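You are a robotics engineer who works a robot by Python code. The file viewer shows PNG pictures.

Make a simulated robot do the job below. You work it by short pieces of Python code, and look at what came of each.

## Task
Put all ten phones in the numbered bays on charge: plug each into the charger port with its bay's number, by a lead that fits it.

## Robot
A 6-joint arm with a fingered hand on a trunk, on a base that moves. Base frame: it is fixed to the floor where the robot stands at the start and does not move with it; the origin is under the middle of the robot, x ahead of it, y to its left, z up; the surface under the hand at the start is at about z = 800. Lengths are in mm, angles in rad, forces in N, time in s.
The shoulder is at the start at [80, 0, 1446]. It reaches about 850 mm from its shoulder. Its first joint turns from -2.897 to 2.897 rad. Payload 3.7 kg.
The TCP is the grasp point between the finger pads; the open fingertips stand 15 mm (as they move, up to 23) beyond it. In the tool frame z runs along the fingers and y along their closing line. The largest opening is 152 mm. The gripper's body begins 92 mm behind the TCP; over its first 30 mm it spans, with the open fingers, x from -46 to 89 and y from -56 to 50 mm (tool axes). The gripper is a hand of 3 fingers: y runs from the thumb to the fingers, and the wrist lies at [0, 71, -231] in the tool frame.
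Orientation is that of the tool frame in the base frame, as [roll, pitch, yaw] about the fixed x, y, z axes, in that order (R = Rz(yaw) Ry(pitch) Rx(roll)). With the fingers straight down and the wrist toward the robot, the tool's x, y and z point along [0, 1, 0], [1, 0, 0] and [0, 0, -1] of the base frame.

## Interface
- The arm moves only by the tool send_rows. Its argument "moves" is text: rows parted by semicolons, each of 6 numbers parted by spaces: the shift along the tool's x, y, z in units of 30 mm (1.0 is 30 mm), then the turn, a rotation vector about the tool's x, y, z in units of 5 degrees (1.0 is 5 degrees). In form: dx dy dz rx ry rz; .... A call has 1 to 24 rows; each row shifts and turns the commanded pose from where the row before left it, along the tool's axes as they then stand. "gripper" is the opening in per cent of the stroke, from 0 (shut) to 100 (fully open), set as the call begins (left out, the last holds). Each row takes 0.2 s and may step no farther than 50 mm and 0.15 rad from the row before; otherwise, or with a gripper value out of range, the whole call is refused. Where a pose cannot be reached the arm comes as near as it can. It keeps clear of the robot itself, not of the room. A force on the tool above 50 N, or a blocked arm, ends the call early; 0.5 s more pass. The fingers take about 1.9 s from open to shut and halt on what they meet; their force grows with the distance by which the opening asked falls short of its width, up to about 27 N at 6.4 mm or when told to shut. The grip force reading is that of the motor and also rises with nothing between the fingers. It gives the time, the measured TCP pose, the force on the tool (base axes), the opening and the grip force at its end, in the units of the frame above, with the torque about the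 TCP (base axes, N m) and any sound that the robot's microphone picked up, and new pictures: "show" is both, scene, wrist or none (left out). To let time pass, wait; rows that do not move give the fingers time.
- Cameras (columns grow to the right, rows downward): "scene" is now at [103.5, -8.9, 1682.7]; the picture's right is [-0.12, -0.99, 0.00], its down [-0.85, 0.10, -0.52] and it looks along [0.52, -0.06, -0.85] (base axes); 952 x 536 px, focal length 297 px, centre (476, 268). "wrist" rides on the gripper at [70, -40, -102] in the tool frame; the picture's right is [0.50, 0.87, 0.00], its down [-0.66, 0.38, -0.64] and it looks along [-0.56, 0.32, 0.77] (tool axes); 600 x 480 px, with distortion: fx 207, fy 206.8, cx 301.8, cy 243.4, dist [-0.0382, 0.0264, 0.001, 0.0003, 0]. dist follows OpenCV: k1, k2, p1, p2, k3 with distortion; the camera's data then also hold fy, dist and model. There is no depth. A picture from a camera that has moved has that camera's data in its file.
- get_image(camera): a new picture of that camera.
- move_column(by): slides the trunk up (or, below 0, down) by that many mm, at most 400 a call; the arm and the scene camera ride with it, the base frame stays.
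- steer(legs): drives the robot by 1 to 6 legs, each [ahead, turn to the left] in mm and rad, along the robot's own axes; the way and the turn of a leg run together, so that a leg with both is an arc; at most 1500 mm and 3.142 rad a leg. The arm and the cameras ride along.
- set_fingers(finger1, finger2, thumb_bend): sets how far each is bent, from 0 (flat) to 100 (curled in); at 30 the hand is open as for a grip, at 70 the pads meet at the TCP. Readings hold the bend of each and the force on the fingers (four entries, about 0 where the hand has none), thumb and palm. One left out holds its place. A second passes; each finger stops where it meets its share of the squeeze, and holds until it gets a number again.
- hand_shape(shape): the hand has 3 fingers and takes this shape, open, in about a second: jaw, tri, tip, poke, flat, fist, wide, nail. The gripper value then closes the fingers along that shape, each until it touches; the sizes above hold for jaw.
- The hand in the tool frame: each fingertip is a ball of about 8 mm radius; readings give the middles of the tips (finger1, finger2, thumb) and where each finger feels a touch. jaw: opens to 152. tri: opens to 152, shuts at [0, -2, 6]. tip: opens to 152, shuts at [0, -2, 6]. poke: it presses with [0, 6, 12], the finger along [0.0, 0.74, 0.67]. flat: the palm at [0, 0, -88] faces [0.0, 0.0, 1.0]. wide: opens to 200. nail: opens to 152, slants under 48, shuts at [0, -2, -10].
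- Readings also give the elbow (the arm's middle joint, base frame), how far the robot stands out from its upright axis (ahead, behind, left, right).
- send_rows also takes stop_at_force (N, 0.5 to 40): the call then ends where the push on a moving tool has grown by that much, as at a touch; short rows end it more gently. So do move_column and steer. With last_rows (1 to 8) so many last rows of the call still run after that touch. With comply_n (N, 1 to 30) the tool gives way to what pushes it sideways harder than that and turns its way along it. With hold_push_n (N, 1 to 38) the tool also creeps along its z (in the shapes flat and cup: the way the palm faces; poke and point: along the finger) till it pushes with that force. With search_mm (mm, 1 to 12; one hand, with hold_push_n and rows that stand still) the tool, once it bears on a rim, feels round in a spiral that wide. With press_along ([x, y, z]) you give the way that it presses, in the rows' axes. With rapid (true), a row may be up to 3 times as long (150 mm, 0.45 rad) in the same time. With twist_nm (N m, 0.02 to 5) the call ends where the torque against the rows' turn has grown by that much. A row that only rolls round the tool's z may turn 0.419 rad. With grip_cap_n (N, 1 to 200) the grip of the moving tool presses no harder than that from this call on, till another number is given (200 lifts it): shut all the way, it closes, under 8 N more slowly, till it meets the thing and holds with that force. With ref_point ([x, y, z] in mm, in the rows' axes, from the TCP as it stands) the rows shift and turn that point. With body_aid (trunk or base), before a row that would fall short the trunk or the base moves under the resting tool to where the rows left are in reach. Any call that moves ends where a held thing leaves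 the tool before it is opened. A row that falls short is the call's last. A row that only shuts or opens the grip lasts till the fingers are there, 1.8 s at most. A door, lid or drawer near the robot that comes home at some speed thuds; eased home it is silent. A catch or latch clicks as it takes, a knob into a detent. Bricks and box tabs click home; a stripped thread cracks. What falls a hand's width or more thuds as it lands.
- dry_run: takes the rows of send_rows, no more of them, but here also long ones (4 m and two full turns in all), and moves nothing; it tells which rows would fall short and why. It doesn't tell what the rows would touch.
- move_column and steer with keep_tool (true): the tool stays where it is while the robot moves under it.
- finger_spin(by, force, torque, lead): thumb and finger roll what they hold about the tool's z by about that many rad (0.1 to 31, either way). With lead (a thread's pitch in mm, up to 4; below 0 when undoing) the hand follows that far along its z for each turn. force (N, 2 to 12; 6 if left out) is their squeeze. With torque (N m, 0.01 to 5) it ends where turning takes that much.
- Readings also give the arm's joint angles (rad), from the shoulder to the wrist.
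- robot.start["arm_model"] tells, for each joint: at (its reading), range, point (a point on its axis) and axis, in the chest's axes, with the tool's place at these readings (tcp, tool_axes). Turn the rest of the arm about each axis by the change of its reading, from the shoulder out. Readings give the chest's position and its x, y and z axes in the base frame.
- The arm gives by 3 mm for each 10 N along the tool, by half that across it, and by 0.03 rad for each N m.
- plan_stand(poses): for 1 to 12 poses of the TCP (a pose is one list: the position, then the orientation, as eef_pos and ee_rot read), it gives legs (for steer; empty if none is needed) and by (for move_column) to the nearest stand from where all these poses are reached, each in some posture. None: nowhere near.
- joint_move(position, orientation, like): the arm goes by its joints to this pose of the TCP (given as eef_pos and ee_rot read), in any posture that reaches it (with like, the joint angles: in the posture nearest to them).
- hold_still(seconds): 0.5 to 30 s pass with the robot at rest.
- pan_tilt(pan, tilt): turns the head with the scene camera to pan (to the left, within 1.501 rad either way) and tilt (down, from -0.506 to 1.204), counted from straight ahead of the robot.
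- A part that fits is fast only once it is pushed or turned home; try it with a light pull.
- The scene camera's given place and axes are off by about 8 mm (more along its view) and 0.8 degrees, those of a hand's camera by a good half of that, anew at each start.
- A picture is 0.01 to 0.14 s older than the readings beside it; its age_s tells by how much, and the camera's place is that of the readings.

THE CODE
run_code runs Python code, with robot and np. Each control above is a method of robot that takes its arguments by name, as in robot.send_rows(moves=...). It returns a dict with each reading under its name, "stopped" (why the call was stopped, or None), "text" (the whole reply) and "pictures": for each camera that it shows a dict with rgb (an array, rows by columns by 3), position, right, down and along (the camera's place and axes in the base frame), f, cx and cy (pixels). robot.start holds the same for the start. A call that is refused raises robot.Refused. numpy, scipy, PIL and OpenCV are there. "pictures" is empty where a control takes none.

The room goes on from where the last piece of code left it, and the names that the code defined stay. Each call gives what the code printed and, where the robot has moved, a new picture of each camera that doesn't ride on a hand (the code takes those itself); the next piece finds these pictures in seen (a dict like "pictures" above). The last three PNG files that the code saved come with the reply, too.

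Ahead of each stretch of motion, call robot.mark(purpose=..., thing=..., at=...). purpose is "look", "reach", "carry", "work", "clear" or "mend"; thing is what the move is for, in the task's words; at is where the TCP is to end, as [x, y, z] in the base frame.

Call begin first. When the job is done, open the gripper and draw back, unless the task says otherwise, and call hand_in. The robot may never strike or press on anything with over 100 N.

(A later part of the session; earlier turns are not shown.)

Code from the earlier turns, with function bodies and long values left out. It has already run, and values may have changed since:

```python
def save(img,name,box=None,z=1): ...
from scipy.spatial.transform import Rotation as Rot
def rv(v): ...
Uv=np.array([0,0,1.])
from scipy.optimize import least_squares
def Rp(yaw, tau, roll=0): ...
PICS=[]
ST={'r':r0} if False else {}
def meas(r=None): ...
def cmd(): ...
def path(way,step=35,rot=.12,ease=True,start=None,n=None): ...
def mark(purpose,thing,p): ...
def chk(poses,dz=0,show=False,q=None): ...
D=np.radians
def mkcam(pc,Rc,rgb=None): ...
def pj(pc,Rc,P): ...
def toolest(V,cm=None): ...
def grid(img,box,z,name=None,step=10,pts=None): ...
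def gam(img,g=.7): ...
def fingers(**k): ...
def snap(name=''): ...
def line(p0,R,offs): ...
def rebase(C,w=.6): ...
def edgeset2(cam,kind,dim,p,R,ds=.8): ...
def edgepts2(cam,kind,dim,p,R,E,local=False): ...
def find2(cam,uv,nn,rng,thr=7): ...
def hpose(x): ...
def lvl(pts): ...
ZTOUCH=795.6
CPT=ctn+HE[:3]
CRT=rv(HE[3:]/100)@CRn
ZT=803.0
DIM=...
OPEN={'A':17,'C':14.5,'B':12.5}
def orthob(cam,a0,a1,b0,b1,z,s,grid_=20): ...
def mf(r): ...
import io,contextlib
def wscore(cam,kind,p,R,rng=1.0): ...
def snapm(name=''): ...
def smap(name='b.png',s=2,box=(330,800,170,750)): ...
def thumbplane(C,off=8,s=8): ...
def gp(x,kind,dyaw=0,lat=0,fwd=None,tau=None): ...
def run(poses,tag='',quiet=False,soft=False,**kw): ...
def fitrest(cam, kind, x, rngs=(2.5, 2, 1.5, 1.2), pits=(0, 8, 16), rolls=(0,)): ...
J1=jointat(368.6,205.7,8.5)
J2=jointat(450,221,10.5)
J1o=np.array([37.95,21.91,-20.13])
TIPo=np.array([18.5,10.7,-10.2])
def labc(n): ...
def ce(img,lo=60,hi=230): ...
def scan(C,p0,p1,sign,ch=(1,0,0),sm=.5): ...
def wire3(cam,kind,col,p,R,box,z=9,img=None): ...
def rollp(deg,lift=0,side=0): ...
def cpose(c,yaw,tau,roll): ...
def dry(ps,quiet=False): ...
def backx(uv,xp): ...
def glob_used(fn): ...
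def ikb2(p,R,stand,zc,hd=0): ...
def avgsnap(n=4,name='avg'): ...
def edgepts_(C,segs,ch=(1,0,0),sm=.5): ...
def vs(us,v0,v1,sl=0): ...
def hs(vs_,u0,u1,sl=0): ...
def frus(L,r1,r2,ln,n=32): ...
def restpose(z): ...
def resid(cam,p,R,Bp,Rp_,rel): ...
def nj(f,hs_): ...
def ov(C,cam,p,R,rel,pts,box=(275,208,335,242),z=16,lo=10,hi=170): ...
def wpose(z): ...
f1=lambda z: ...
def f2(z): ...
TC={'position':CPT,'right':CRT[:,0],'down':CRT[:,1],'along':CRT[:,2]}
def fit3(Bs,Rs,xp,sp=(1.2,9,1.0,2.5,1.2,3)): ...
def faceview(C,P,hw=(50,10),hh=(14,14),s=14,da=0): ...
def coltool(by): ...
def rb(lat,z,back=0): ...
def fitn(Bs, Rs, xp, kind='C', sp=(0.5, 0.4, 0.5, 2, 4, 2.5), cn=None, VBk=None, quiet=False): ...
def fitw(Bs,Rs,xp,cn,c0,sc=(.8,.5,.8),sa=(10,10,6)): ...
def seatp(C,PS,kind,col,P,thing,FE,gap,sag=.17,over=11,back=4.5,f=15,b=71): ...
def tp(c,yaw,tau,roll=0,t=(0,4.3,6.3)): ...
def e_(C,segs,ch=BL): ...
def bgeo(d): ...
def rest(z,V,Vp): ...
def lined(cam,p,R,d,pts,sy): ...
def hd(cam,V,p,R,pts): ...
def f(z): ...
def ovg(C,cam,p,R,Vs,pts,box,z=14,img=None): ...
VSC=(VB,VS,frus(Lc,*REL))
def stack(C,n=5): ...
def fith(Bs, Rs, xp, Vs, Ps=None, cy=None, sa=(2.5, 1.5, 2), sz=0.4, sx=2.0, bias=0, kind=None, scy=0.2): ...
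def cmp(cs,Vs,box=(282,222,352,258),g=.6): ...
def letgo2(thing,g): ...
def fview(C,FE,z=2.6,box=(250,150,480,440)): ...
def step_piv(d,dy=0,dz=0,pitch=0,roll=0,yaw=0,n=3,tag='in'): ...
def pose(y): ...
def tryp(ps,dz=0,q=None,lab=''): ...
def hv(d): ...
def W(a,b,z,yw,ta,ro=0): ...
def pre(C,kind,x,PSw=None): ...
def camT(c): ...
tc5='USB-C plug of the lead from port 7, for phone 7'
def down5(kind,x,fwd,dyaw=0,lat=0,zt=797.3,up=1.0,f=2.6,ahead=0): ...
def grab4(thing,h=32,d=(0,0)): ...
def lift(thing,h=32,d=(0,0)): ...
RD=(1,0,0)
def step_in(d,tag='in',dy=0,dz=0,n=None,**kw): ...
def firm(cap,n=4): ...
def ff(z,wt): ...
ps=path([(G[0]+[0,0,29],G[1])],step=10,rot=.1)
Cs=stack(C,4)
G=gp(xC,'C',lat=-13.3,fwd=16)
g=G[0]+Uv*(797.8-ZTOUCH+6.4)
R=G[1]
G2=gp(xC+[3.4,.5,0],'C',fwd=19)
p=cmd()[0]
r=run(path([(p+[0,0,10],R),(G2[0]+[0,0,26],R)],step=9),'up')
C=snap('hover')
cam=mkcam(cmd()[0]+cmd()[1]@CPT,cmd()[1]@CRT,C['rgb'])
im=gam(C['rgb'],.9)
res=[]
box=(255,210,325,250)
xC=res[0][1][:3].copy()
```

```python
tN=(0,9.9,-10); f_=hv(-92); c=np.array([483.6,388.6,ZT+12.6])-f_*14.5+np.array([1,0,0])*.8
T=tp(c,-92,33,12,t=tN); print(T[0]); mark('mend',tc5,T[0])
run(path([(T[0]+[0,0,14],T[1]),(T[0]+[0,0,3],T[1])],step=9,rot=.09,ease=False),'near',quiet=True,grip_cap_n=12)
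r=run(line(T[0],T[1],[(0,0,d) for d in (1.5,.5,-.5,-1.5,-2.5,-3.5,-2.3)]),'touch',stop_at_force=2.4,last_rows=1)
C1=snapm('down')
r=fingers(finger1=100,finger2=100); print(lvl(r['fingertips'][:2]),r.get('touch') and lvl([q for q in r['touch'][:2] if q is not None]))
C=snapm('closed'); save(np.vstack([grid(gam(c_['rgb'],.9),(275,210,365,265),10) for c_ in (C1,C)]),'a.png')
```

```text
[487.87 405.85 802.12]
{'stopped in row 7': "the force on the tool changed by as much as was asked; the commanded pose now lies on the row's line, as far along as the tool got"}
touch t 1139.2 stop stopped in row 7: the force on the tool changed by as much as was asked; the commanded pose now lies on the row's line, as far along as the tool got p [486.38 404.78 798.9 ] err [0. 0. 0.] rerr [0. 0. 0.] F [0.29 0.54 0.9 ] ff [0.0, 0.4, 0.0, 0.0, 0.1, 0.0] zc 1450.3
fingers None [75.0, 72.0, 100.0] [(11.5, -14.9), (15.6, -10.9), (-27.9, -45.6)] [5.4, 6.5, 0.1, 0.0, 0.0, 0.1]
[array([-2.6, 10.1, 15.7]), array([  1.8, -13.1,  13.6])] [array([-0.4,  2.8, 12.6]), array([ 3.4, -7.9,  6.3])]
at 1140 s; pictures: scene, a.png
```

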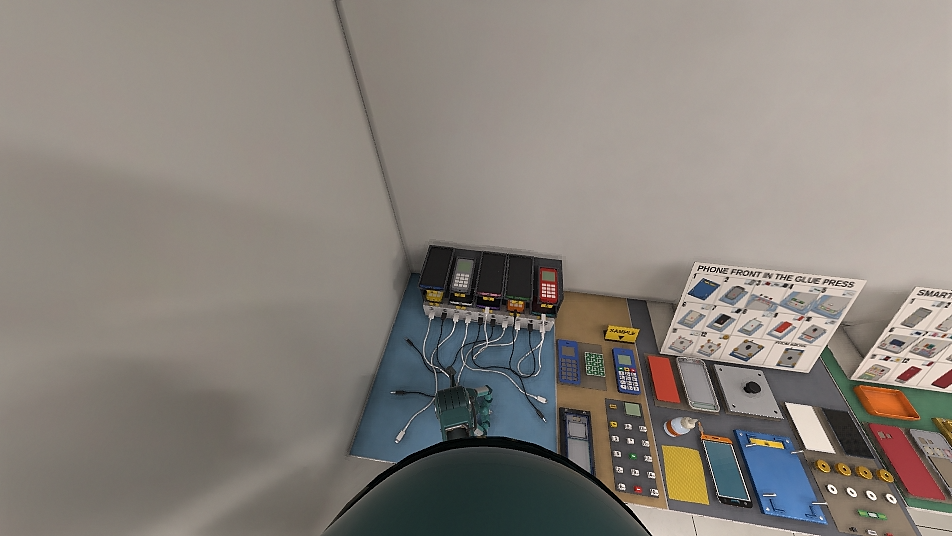

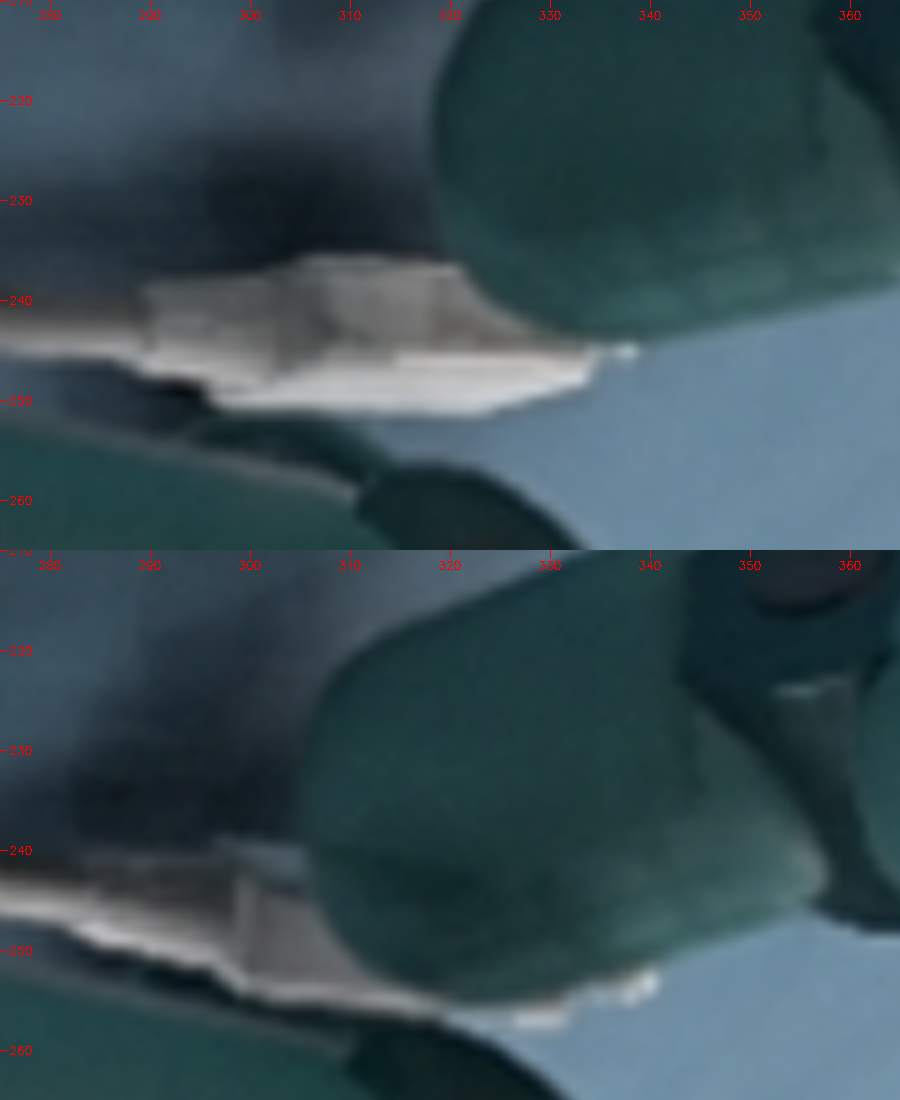

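```python
p,R=cmd(); Rl=Rp(D(-100),D(32),D(-24)); pl=np.array([484,334,805.5])
ps=path([(p+[0,-3,12],R),W(484,365,820,-97,33,-8),(pl+[0,3,6],Rl),(pl,Rl)],step=20,rot=.12); c=chk(ps); print(len(ps),c[:2]); assert c[0]>.03
mark('mend',tc5,pl); r=run(ps,'draw'); print(lvl(r['fingertips'][:2]))
C=snap('low'); save(gam(C['rgb'],.8),'a.png',z=1.5)
```

```text
8 (np.float64(0.276), np.float64(0.0))
draw t 1142.5 stop None p [485.83 335.56 806.9 ] err [1.83 1.56 1.4 ] rerr [-0.02  0.19 -0.24] F [ 0.04 -0.28  0.  ] ff [4.1, 4.3, 0.0, 0.0, 0.0, 0.0] zc 1450.3
[array([-2. ,  9.9, 15.2]), array([  1.8, -13.1,  13.6])]
at 1142 s; pictures: scene, a.png
```

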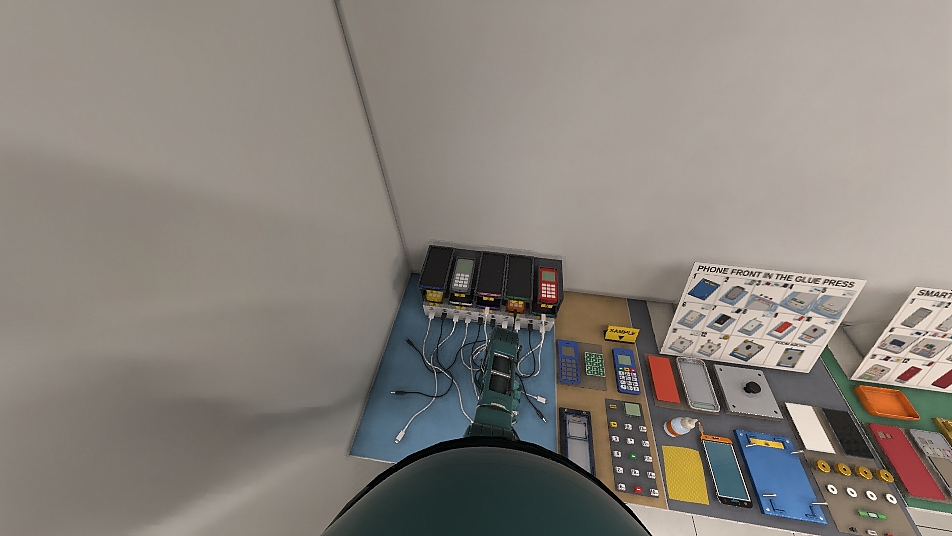

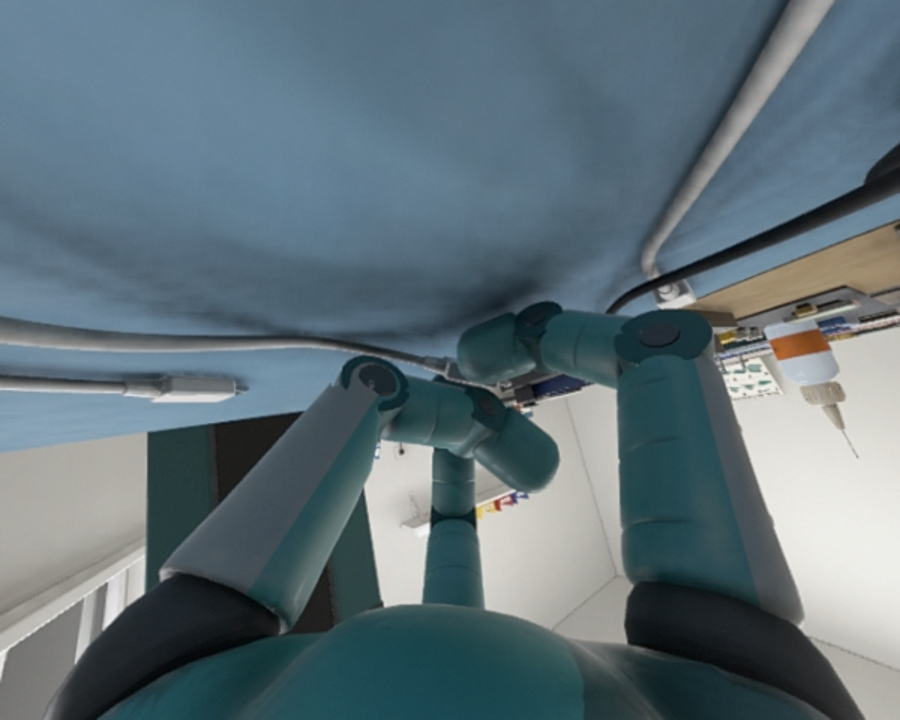

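```python
p,R=cmd(); G=gp(np.array([482,316,D(-96)]),'C',0,0,19)
ps=[(p+[0,0,-2.5],R),(p+[0,0,-2.5],R),(p+[0,0,-1],R),(p+[0,0,6],R)]; ps+=path([(G[0]+[0,0,29],G[1])],start=ps[-1],step=10,rot=.12)
r=run(ps,'let go',gripper=OPEN['C'],grip_cap_n=200); fingers(thumb_bend=100)
C=snap('hover'); rebase(C,.8); cam=mkcam(cmd()[0]+cmd()[1]@CPT,cmd()[1]@CRT,C['rgb']); C['cam']=cam
save(gam(orthob(cam,440,540,270,390,806,7),.8),'b.png'); save(gam(C['rgb'],.8),'a.png',z=1.5)
```

```text
let go t 1144.7 stop None p [485.05 335.53 826.9 ] err [1.07 0.63 2.3 ] rerr [-0.    0.06  0.09] F [-0.55  0.43 -0.9 ] ff [0.1, 0.1, 0.0, 0.0, 0.0, 0.0] zc 1450.3
fingers None [70.0, 70.0, 100.0] [(19.0, -10.3), (20.1, -9.8), (-28.3, -38.6)] [0.0, 0.1, 0.0, 0.1, 0.0, 0.0]
at 1146 s; pictures: scene, b.png, a.png
```

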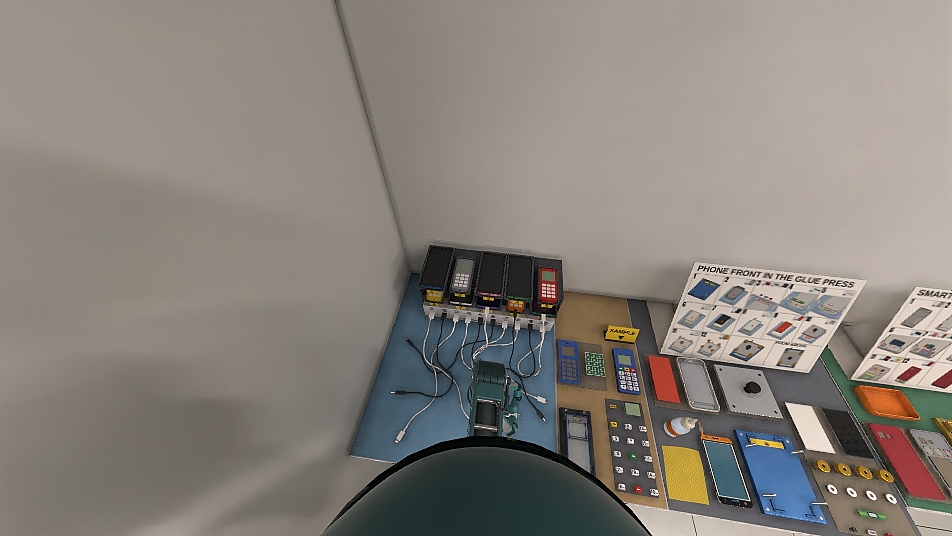

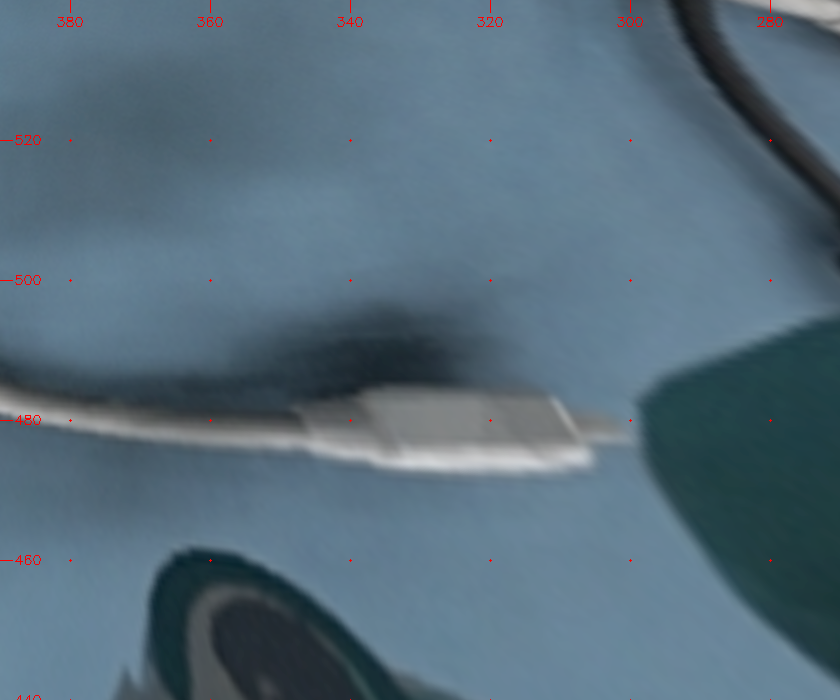

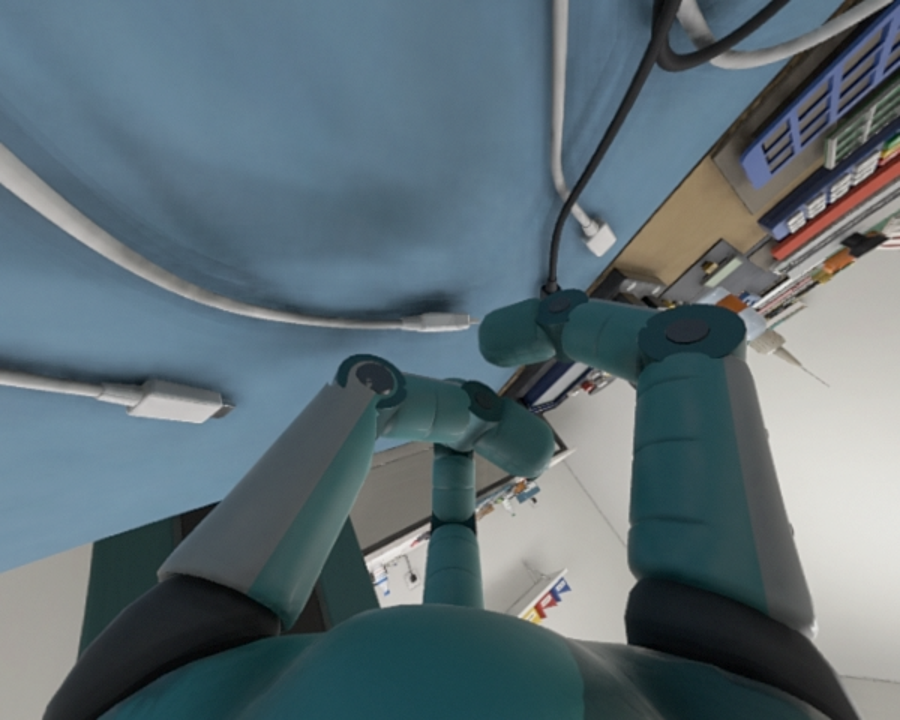

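```python
res=[]
with contextlib.redirect_stdout(io.StringIO()):
    for a_ in (481,485):
        for b_ in (312,316,320):
            y,PSx=fitrest(cam,'C',np.array([a_,b_,D(-92)]),pits=(-8,),rolls=(38,55)); res.append((wscore(cam,'C',*PSx),y,PSx))
res.sort(key=lambda t:-t[0]); print([(round(s,1),np.r_[y[:2],np.degrees(y[2:])].round(1).tolist()) for s,y,_ in res[:4]])
box=(255,195,325,235); save(wire3(cam,'C','w',*res[0][2],box=box,z=12,img=gam(C['rgb'],.9)),'c.png')
S=smap('b.png',box=(380,780,250,620),s=2.6)
```

```text
[(73.9, [480.6, 317.6, -96.5, 1.5, 37.8]), (72.8, [481.6, 318.2, -92.3, -2.5, 38.9]), (68.6, [484.2, 320.8, -85.1, -9.2, 39.3]), (55.7, [486.7, 321.1, -79.8, -13.8, 39.4])]
at 1146 s; pictures: c.png, b.png
```

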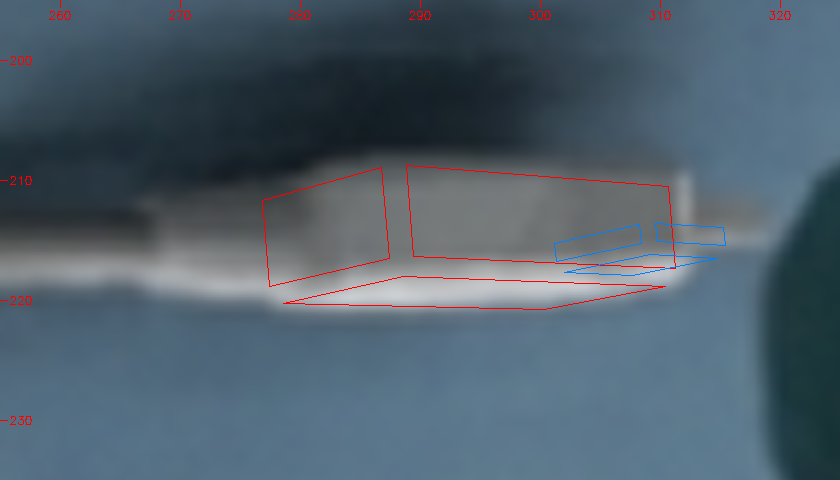

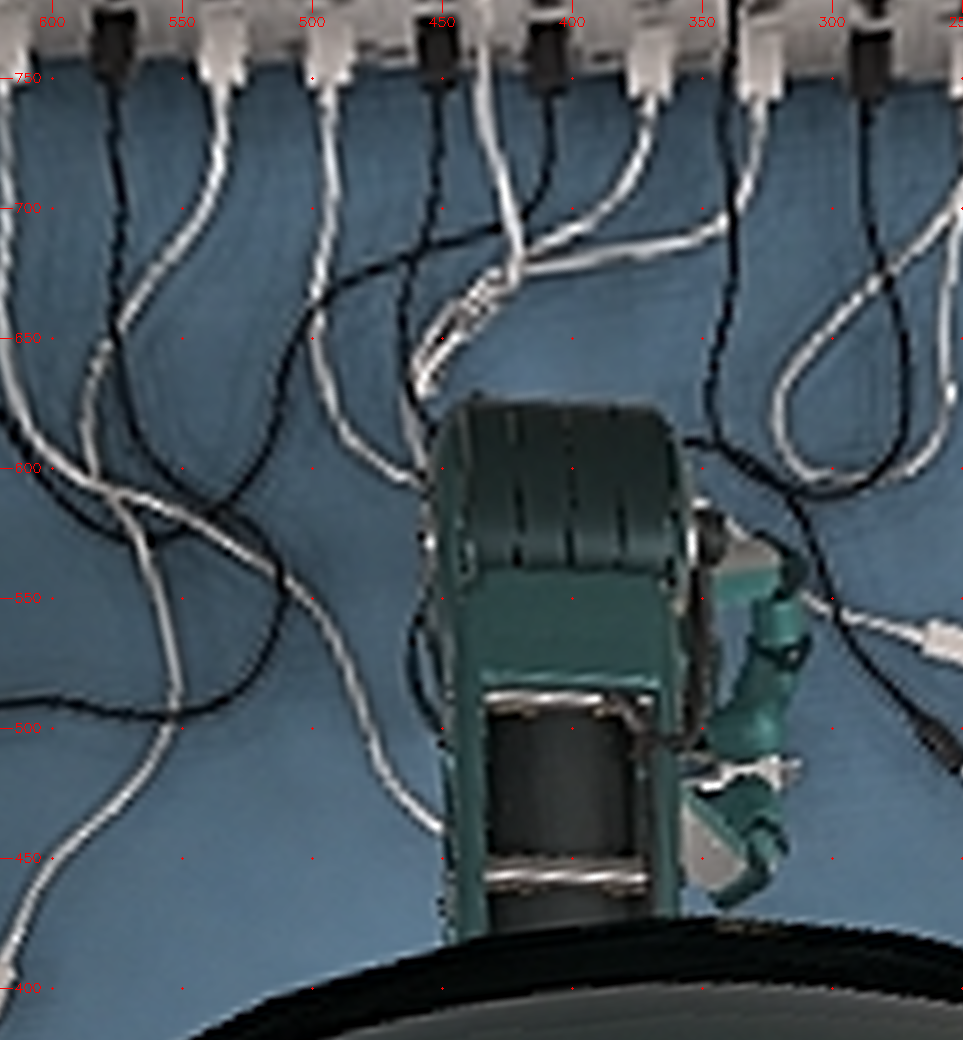

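```python
save(grid(gam(C['rgb'],.7),(200,200,400,350),5),'a.png')
im=thumbplane(C,off=9,s=8)
if im is not None: save(im,'b.png')
print(J1,J2,J1o,TIPo)
```

```text
[ 35.28  20.37 -18.96] [ 52.06  30.06 -47.88] [ 37.95  21.91 -20.13] [ 18.5  10.7 -10.2]
at 1146 s; pictures: a.png, b.png
```

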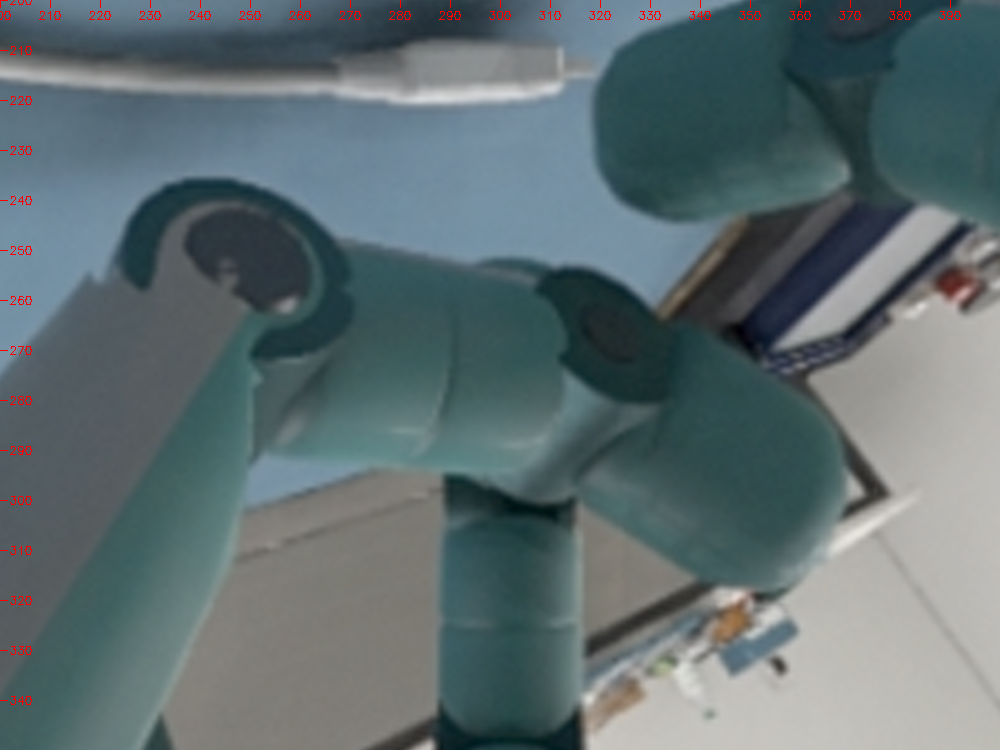

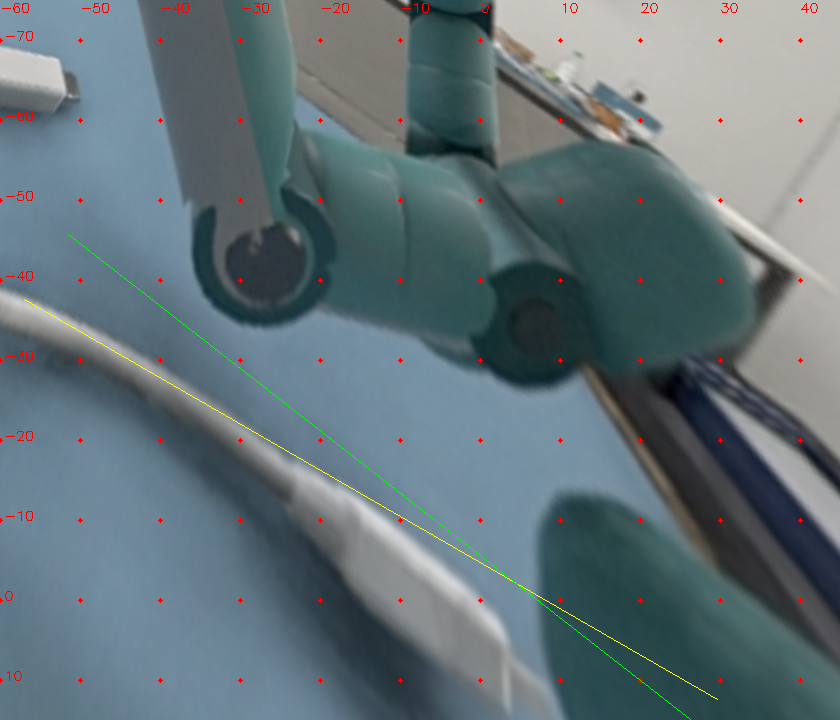

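```python
hv_=[i for i,c in enumerate(PICS) if c['name']=='hover' and 'cam' in c][-5:]; print([(i,PICS[i]['cam']['position'].round(1)) for i in hv_])
def freeedge(cams,kind,y0,rngs=(2.5,2,1.5,1.2,1.2)):
    dim=DIM[kind]; y=np.array(y0,float)
    def pose(y): return y[:3],Rot.from_euler('ZYX',[y[3],-y[4],y[5]],degrees=True).as_matrix()
    for rng in rngs:
        O=[]
        for cam in cams:
            p,R=pose(y); E=edgeset2(cam,kind,dim,p,R); uv,nn=edgepts2(cam,kind,dim,p,R,E); tg,w=find2(cam,uv,nn,rng); m=w>0; O.append((cam,E[m],tg[m],nn[m],w[m]))
        f=lambda z: np.concatenate([((edgepts2(cam,kind,dim,*pose(z),E)[0]-tg)*nn).sum(1)*w/.5 for cam,E,tg,nn,w in O]+[(z-y0)/[8,8,8,15,15,15]])
        so=least_squares(f,y,loss='soft_l1',jac=nj(f,[.1,.1,.1,.3,.3,.3]),x_scale=[1,1,1,3,3,3]); y=so.x
    sd=np.sqrt(np.diag(np.linalg.inv(so.jac.T@so.jac))); return y,sd,[round(wscore(cam,kind,*pose(y)),1) for cam in cams],pose(y)
c1_,c2_=PICS[hv_[1]]['cam'],PICS[hv_[2]]['cam']
y,sd,sc,PSx=freeedge([c1_,c2_],'C',[495,390,812.5,-81,9,38]); print(y,sd,sc)
for y0 in ([484.2,320.8,812.7,-85,9,39],[486,324,816,-88,5,39],[489,328,819,-90,5,39]):
    y,sd,sc,PSx=freeedge([cam],'C',y0); print(y,sd,sc)
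save(wire3(cam,'C','w',*PSx,box=box,z=12,img=gam(C['rgb'],.9)),'c.png')
```

```text
[(543, array([528.7, 512.8, 885.3])), (544, array([528.9, 512.7, 885.3])), (549, array([547. , 500.5, 888. ])), (555, array([549.3, 503.8, 885.1])), (559, array([559.1, 414.6, 889. ]))]
[493.32 385.27 809.93 -79.5   11.69  37.34] [0.22 0.51 0.32 0.67 0.72 0.46] [75.8, 83.7]
[486.78 324.5  815.32 -87.49   7.    41.92] [1.21 1.74 1.2  1.64 1.69 0.93] [65.7]
[491.49 331.21 819.48 -93.92  -2.94  45.08] [0.84 1.15 0.88 0.98 0.99 3.69] [50.5]
[492.17 331.33 819.89 -89.68   1.12  47.  ] [0.87 1.18 0.83 1.11 1.12 3.01] [48.9]
at 1146 s; pictures: c.png
```

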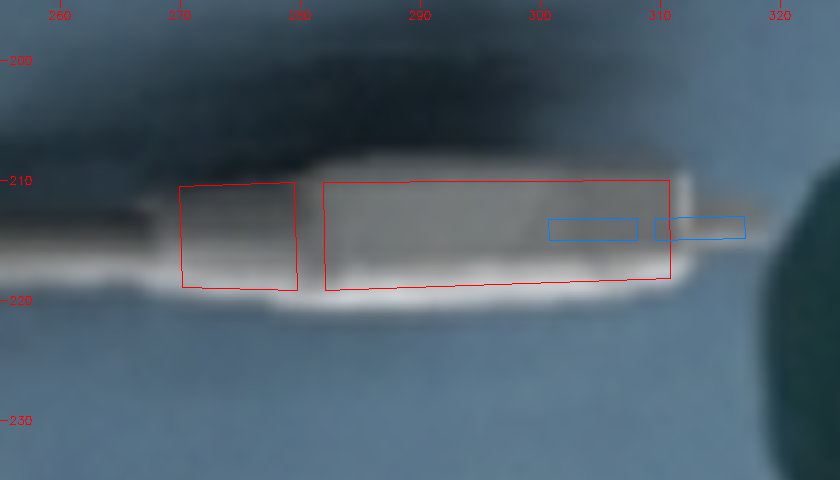

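```python
r=fingers(thumb_bend=88); C2_=snap('thumb88'); print(r['fingertips'])
save(gam(C2_['rgb'],.8),'a.png',z=1.5); save(thumbplane(C2_,off=9,s=8),'b.png')
```

```text
fingers None [70.0, 70.0, 90.0] [(19.0, -10.3), (20.1, -9.8), (-21.5, -21.6)] [0.0, 0.1, 0.0, 0.1, 0.1, 0.0]
[[16.5, 9.5, -10.3], [-17.5, 9.9, -9.8], [0.4, 21.5, -21.6]]
at 1147 s; pictures: scene, a.png, b.png
```

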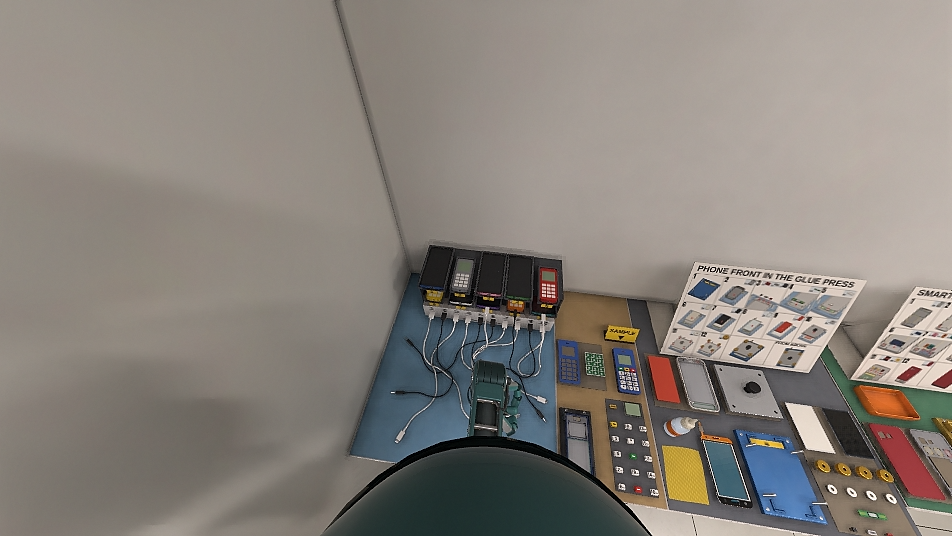

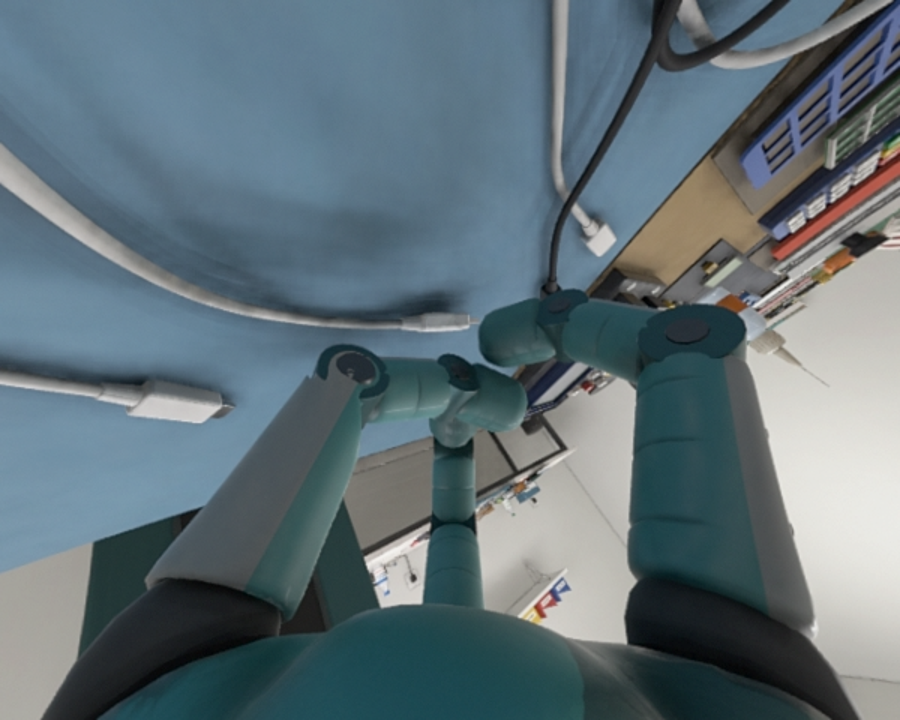

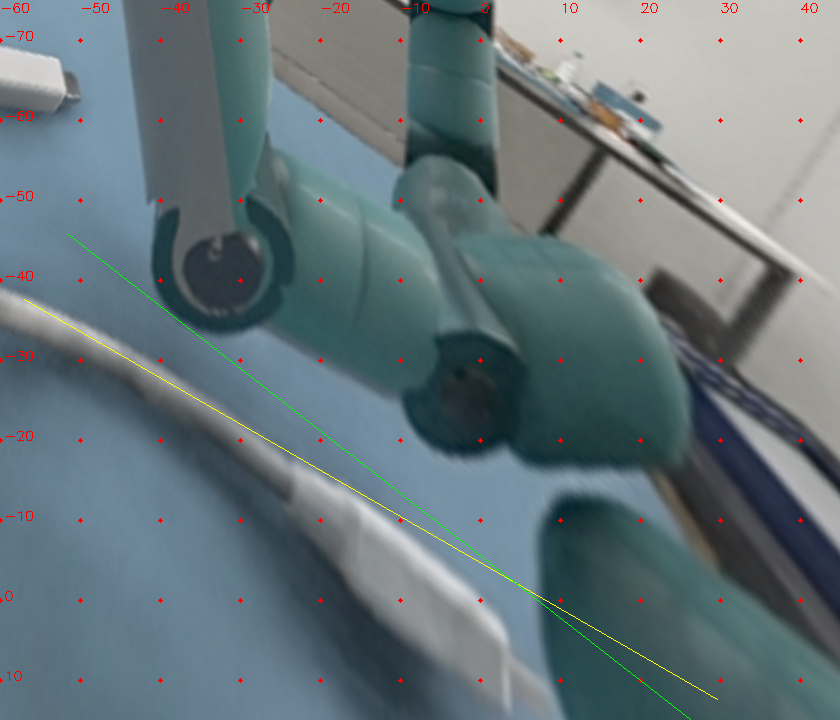

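```python
xC=np.array([482.3,318.5,D(-91)]); mark('mend',tc5,gp(xC,'C',fwd=18.5)[0])
Cpre=down5('C',xC,18.5,lat=-1,zt=797.8,up=.9,f=3.0); r=ST['r']; print(r['finger forces'],r['bend'],r.get('touch'))
save(grid(gam(Cpre['rgb'],.8),(225,205,365,275),8),'a.png')
```

```text
{'a touch in row 5; it went on from row 8': ''}
touch t 1150.4 stop None p [482.72 336.44 796.7 ] err [ 1.1  -0.57  3.2 ] rerr [ 0.05  0.06 -0.33] F [-0.17  0.76  1.1 ] ff [0.0, 0.1, 0.0, 0.1, 0.2, 0.0] zc 1450.2
z 797.3 [0.0, 0.1] [] [array([ 3.1, 16.5, 13.7]), array([  3.7, -17.5,  13.4])]
[0.0, 0.1, 0.0, 0.1, 0.2, 0.0] [70.0, 70.0, 90.0] None
at 1151 s; pictures: scene, b.png, a.png
```

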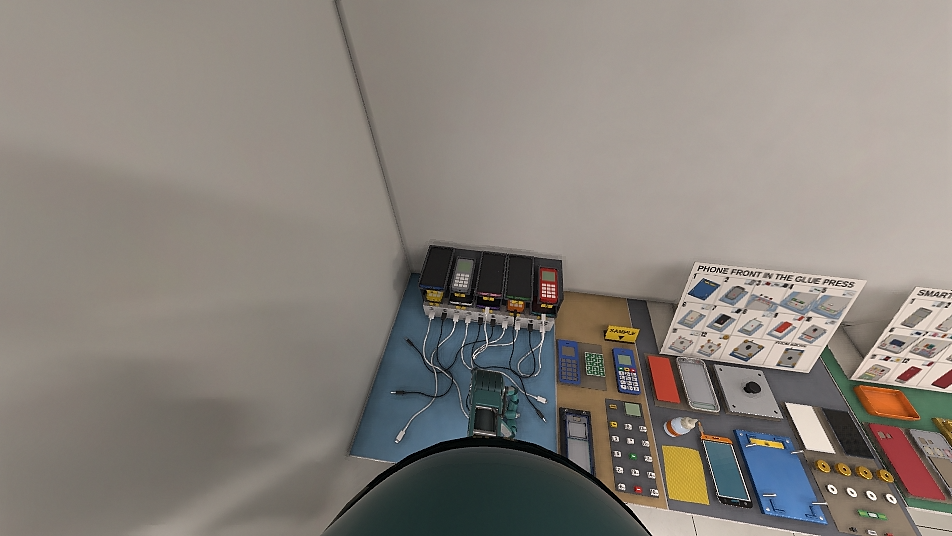

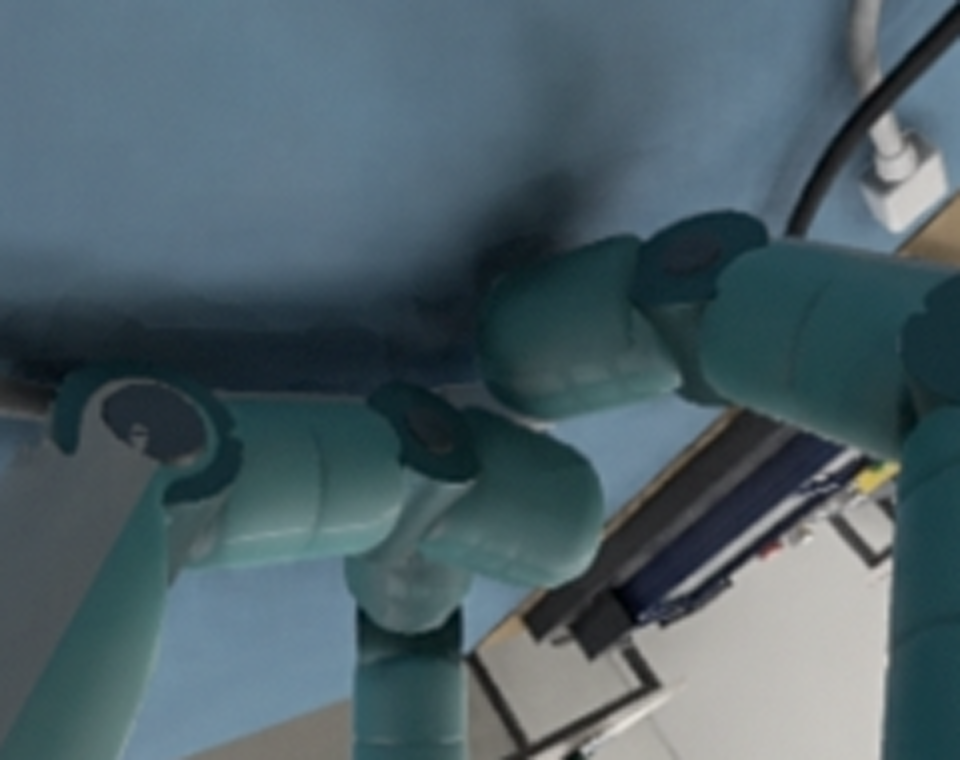

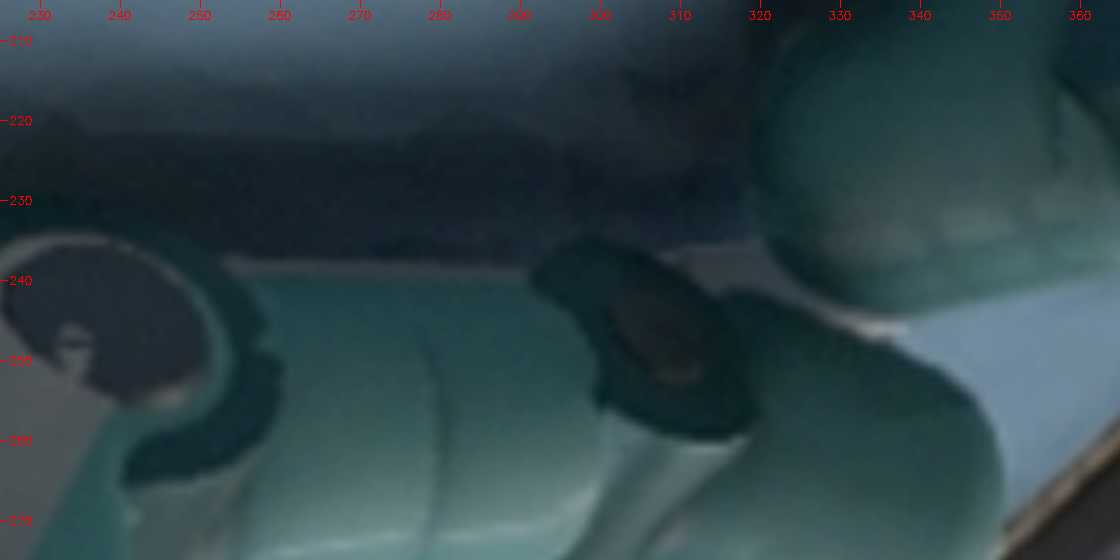

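```python
r=fingers(thumb_bend=85); print(r.get('touch'),mf(r))
C3_=snapm('thumb'); save(np.vstack([grid(gam(c_['rgb'],.6),(275,215,355,260),12) for c_ in (Cpre,C3_)]),'a.png')
```

```text
fingers None [70.0, 70.0, 86.0] [(19.0, -10.3), (20.1, -9.8), (-18.8, -21.3)] [0.0, 0.0, 0.0, 0.1, 0.0, 0.0]
None [-0.04 -0.78  3.12]
at 1152 s; pictures: scene, a.png
```

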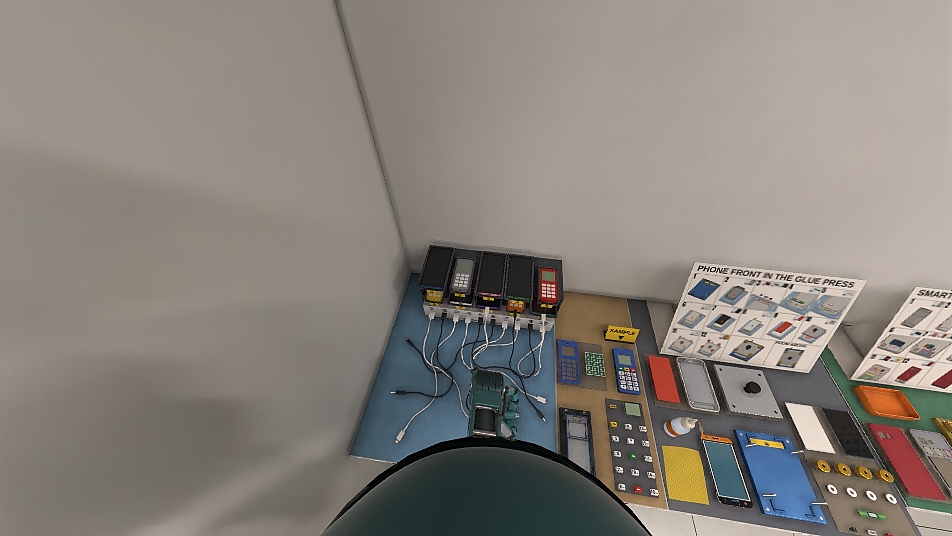

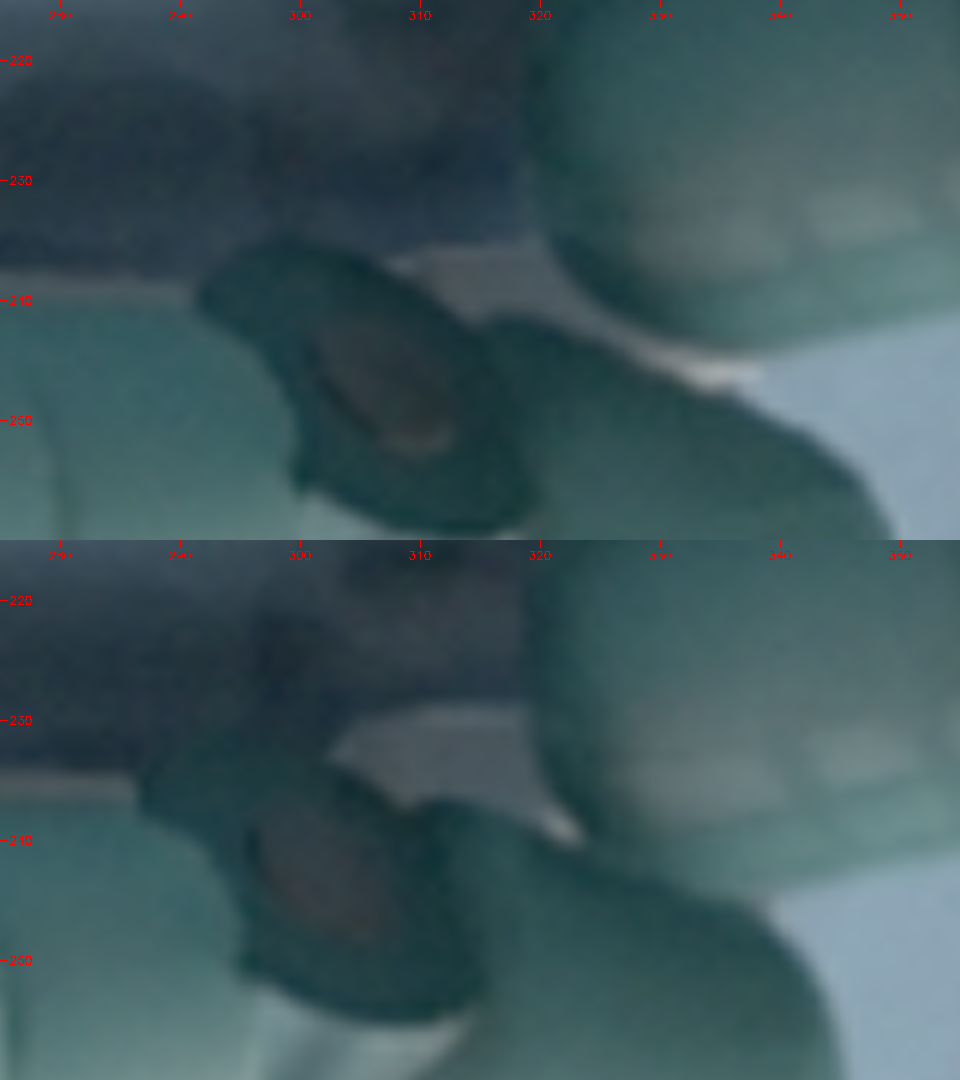

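```python
Cs=stack(C3_,8); im=ce(Cs['rgb'].astype(np.uint8),15,110); print(meas()[0],toolest(C3_)[0])
Bs=np.r_[e_(Cs,vs([311,313.5,316,318],226,232),RD),e_(Cs,vs([303.5,305,306.5,308],234.5,228,-.6)[::1],(-1,0,0))]
print(Bs.round(1))
TL=scan(Cs,(321.3,235.5),(321.8,240),1,RD)[0]; print(TL)
ims=[]
zc=803-toolest(C3_)[0][2]
for ro in (0,12,24):
    def pz(y):
        R=Rot.from_euler('ZYX',[y[2],-y[3],ro],degrees=True).as_matrix(); V=VSC[0]@R.T; z=zc-V[:,2].min(); Rl=rv([0,D(4),0]); return np.r_[Rl@np.array([y[0],y[1],z]),y[2],y[3]-4,ro]
    def f(y):
        p,R=hpose(pz(y)); tl=pj(CPT,CRT,np.array([[-18,5.7,3],[-4,5.7,3]])@R.T+p); d=tl[1]-tl[0]; e=np.cross(d/np.linalg.norm(d),TL-tl[0])
        return np.r_[hd(TC,VSC[0],p,R,Bs)/.3,e/.6,y[2]/5,(y[3]-4)/5,(y[0]-18.5)/2]
    so=least_squares(f,[18.5,0,0,4],jac=nj(f,[.1,.1,.3,.3])); print(ro,round(so.cost,1),so.x.round(1),so.fun.round(1))
    ims.append(wire3(TC,'C','w',*hpose(pz(so.x)),box=(285,222,345,250),z=14,img=im))
save(np.vstack(ims),'a.png')
```

```text
noise 2.516736849029417
[482.58 335.92 798.5 ] [482.1  336.49 798.06]
[[311.  228.5]
 [313.5 228.1]
 [316.  228.1]
 [318.  228.1]
 [303.5 229.5]
 [305.  229.1]
 [306.5 228.9]
 [308.  228.8]]
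[321.5 237.3]
0 8.3 [16.9  2.6  4.5  0.5] [ 0.3  1.1  0.6  0.2  0.1 -0.4 -0.1 -0.1  3.5  0.9 -0.7 -0.8]
12 3.9 [14.3  4.3  5.   0.2] [ 0.1  0.9  0.2 -0.2  0.4 -0.4 -0.1 -0.1  0.8  1.  -0.8 -2.1]
24 7.9 [12.3  6.1  5.   0.2] [-0.2  0.6 -0.  -0.5  1.1 -0.3 -0.4 -0.4 -1.5  1.  -0.8 -3.1]
at 1153 s; pictures: a.png
```

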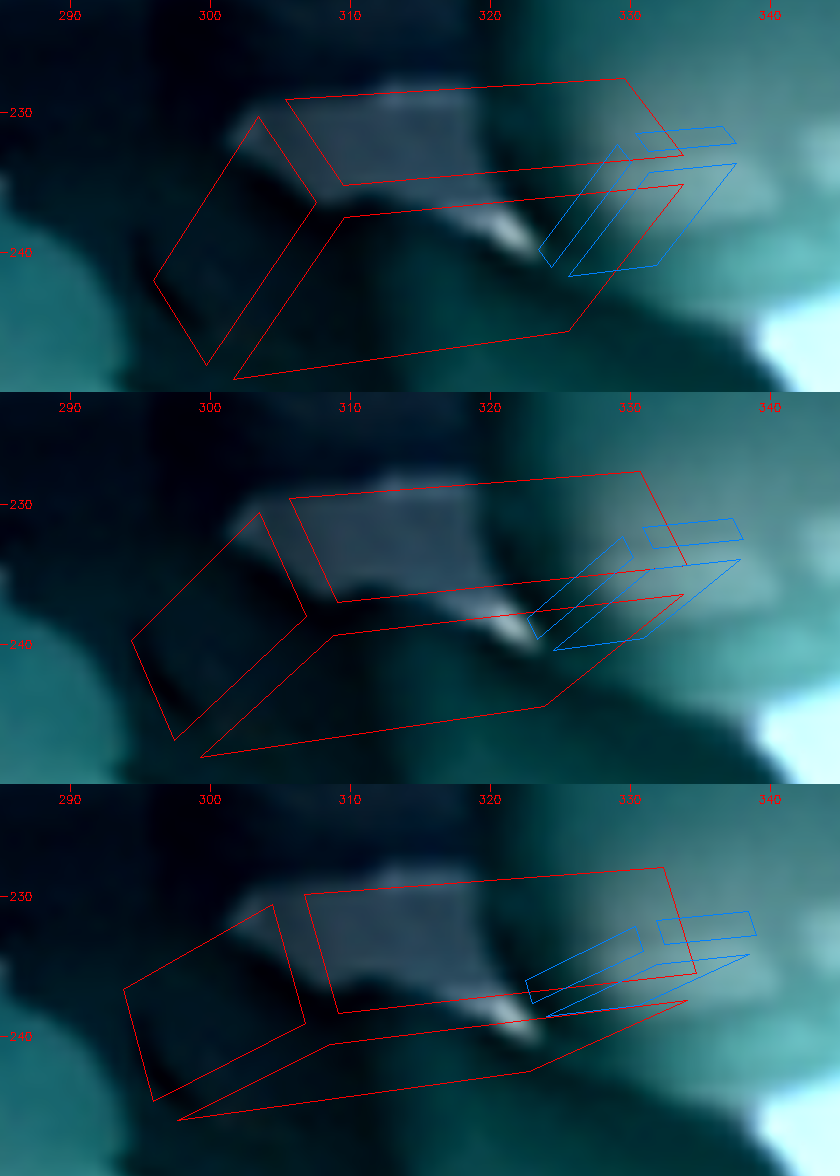

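```python
r=fingers(finger1=100,finger2=100); print('closed',lvl(r['fingertips'][:2]),lvl([q for q in r['touch'][:2] if q is not None]) if r.get('touch') else None,mf(r))
Ca=snapm('closed')
r=fingers(thumb_bend=100); print('thumb up',lvl(r['fingertips'][:2]),lvl([q for q in r['touch'][:2] if q is not None]) if r.get('touch') else None,mf(r))
C=snapm('closed'); save(np.vstack([grid(gam(c_['rgb'],.7),(275,215,355,260),12) for c_ in (Ca,C)]),'a.png')
```

```text
fingers None [72.0, 72.0, 86.0] [(14.7, -10.0), (15.8, -10.2), (-18.1, -19.7)] [12.6, 12.3, 0.1, 0.1, 1.0, 0.1]
closed [array([ 1.5, 12.7, 12.4]), array([  2.3, -13.3,  13.1])] [array([7.6, 5.8, 6.5]), array([ 5.8, -5.6,  6.8])] [0.01 0.02 3.28]
fingers None [72.0, 72.0, 100.0] [(14.7, -10.0), (15.8, -10.2), (-30.3, -35.4)] [14.5, 12.8, 0.0, 0.0, 0.1, 0.0]
thumb up [array([ 1.5, 12.7, 12.4]), array([  2.3, -13.3,  13.1])] [array([5.9, 6.7, 5.5]), array([ 6.2, -6.1,  6.8])] [0.11 0.16 2.82]
at 1155 s; pictures: scene, a.png
```

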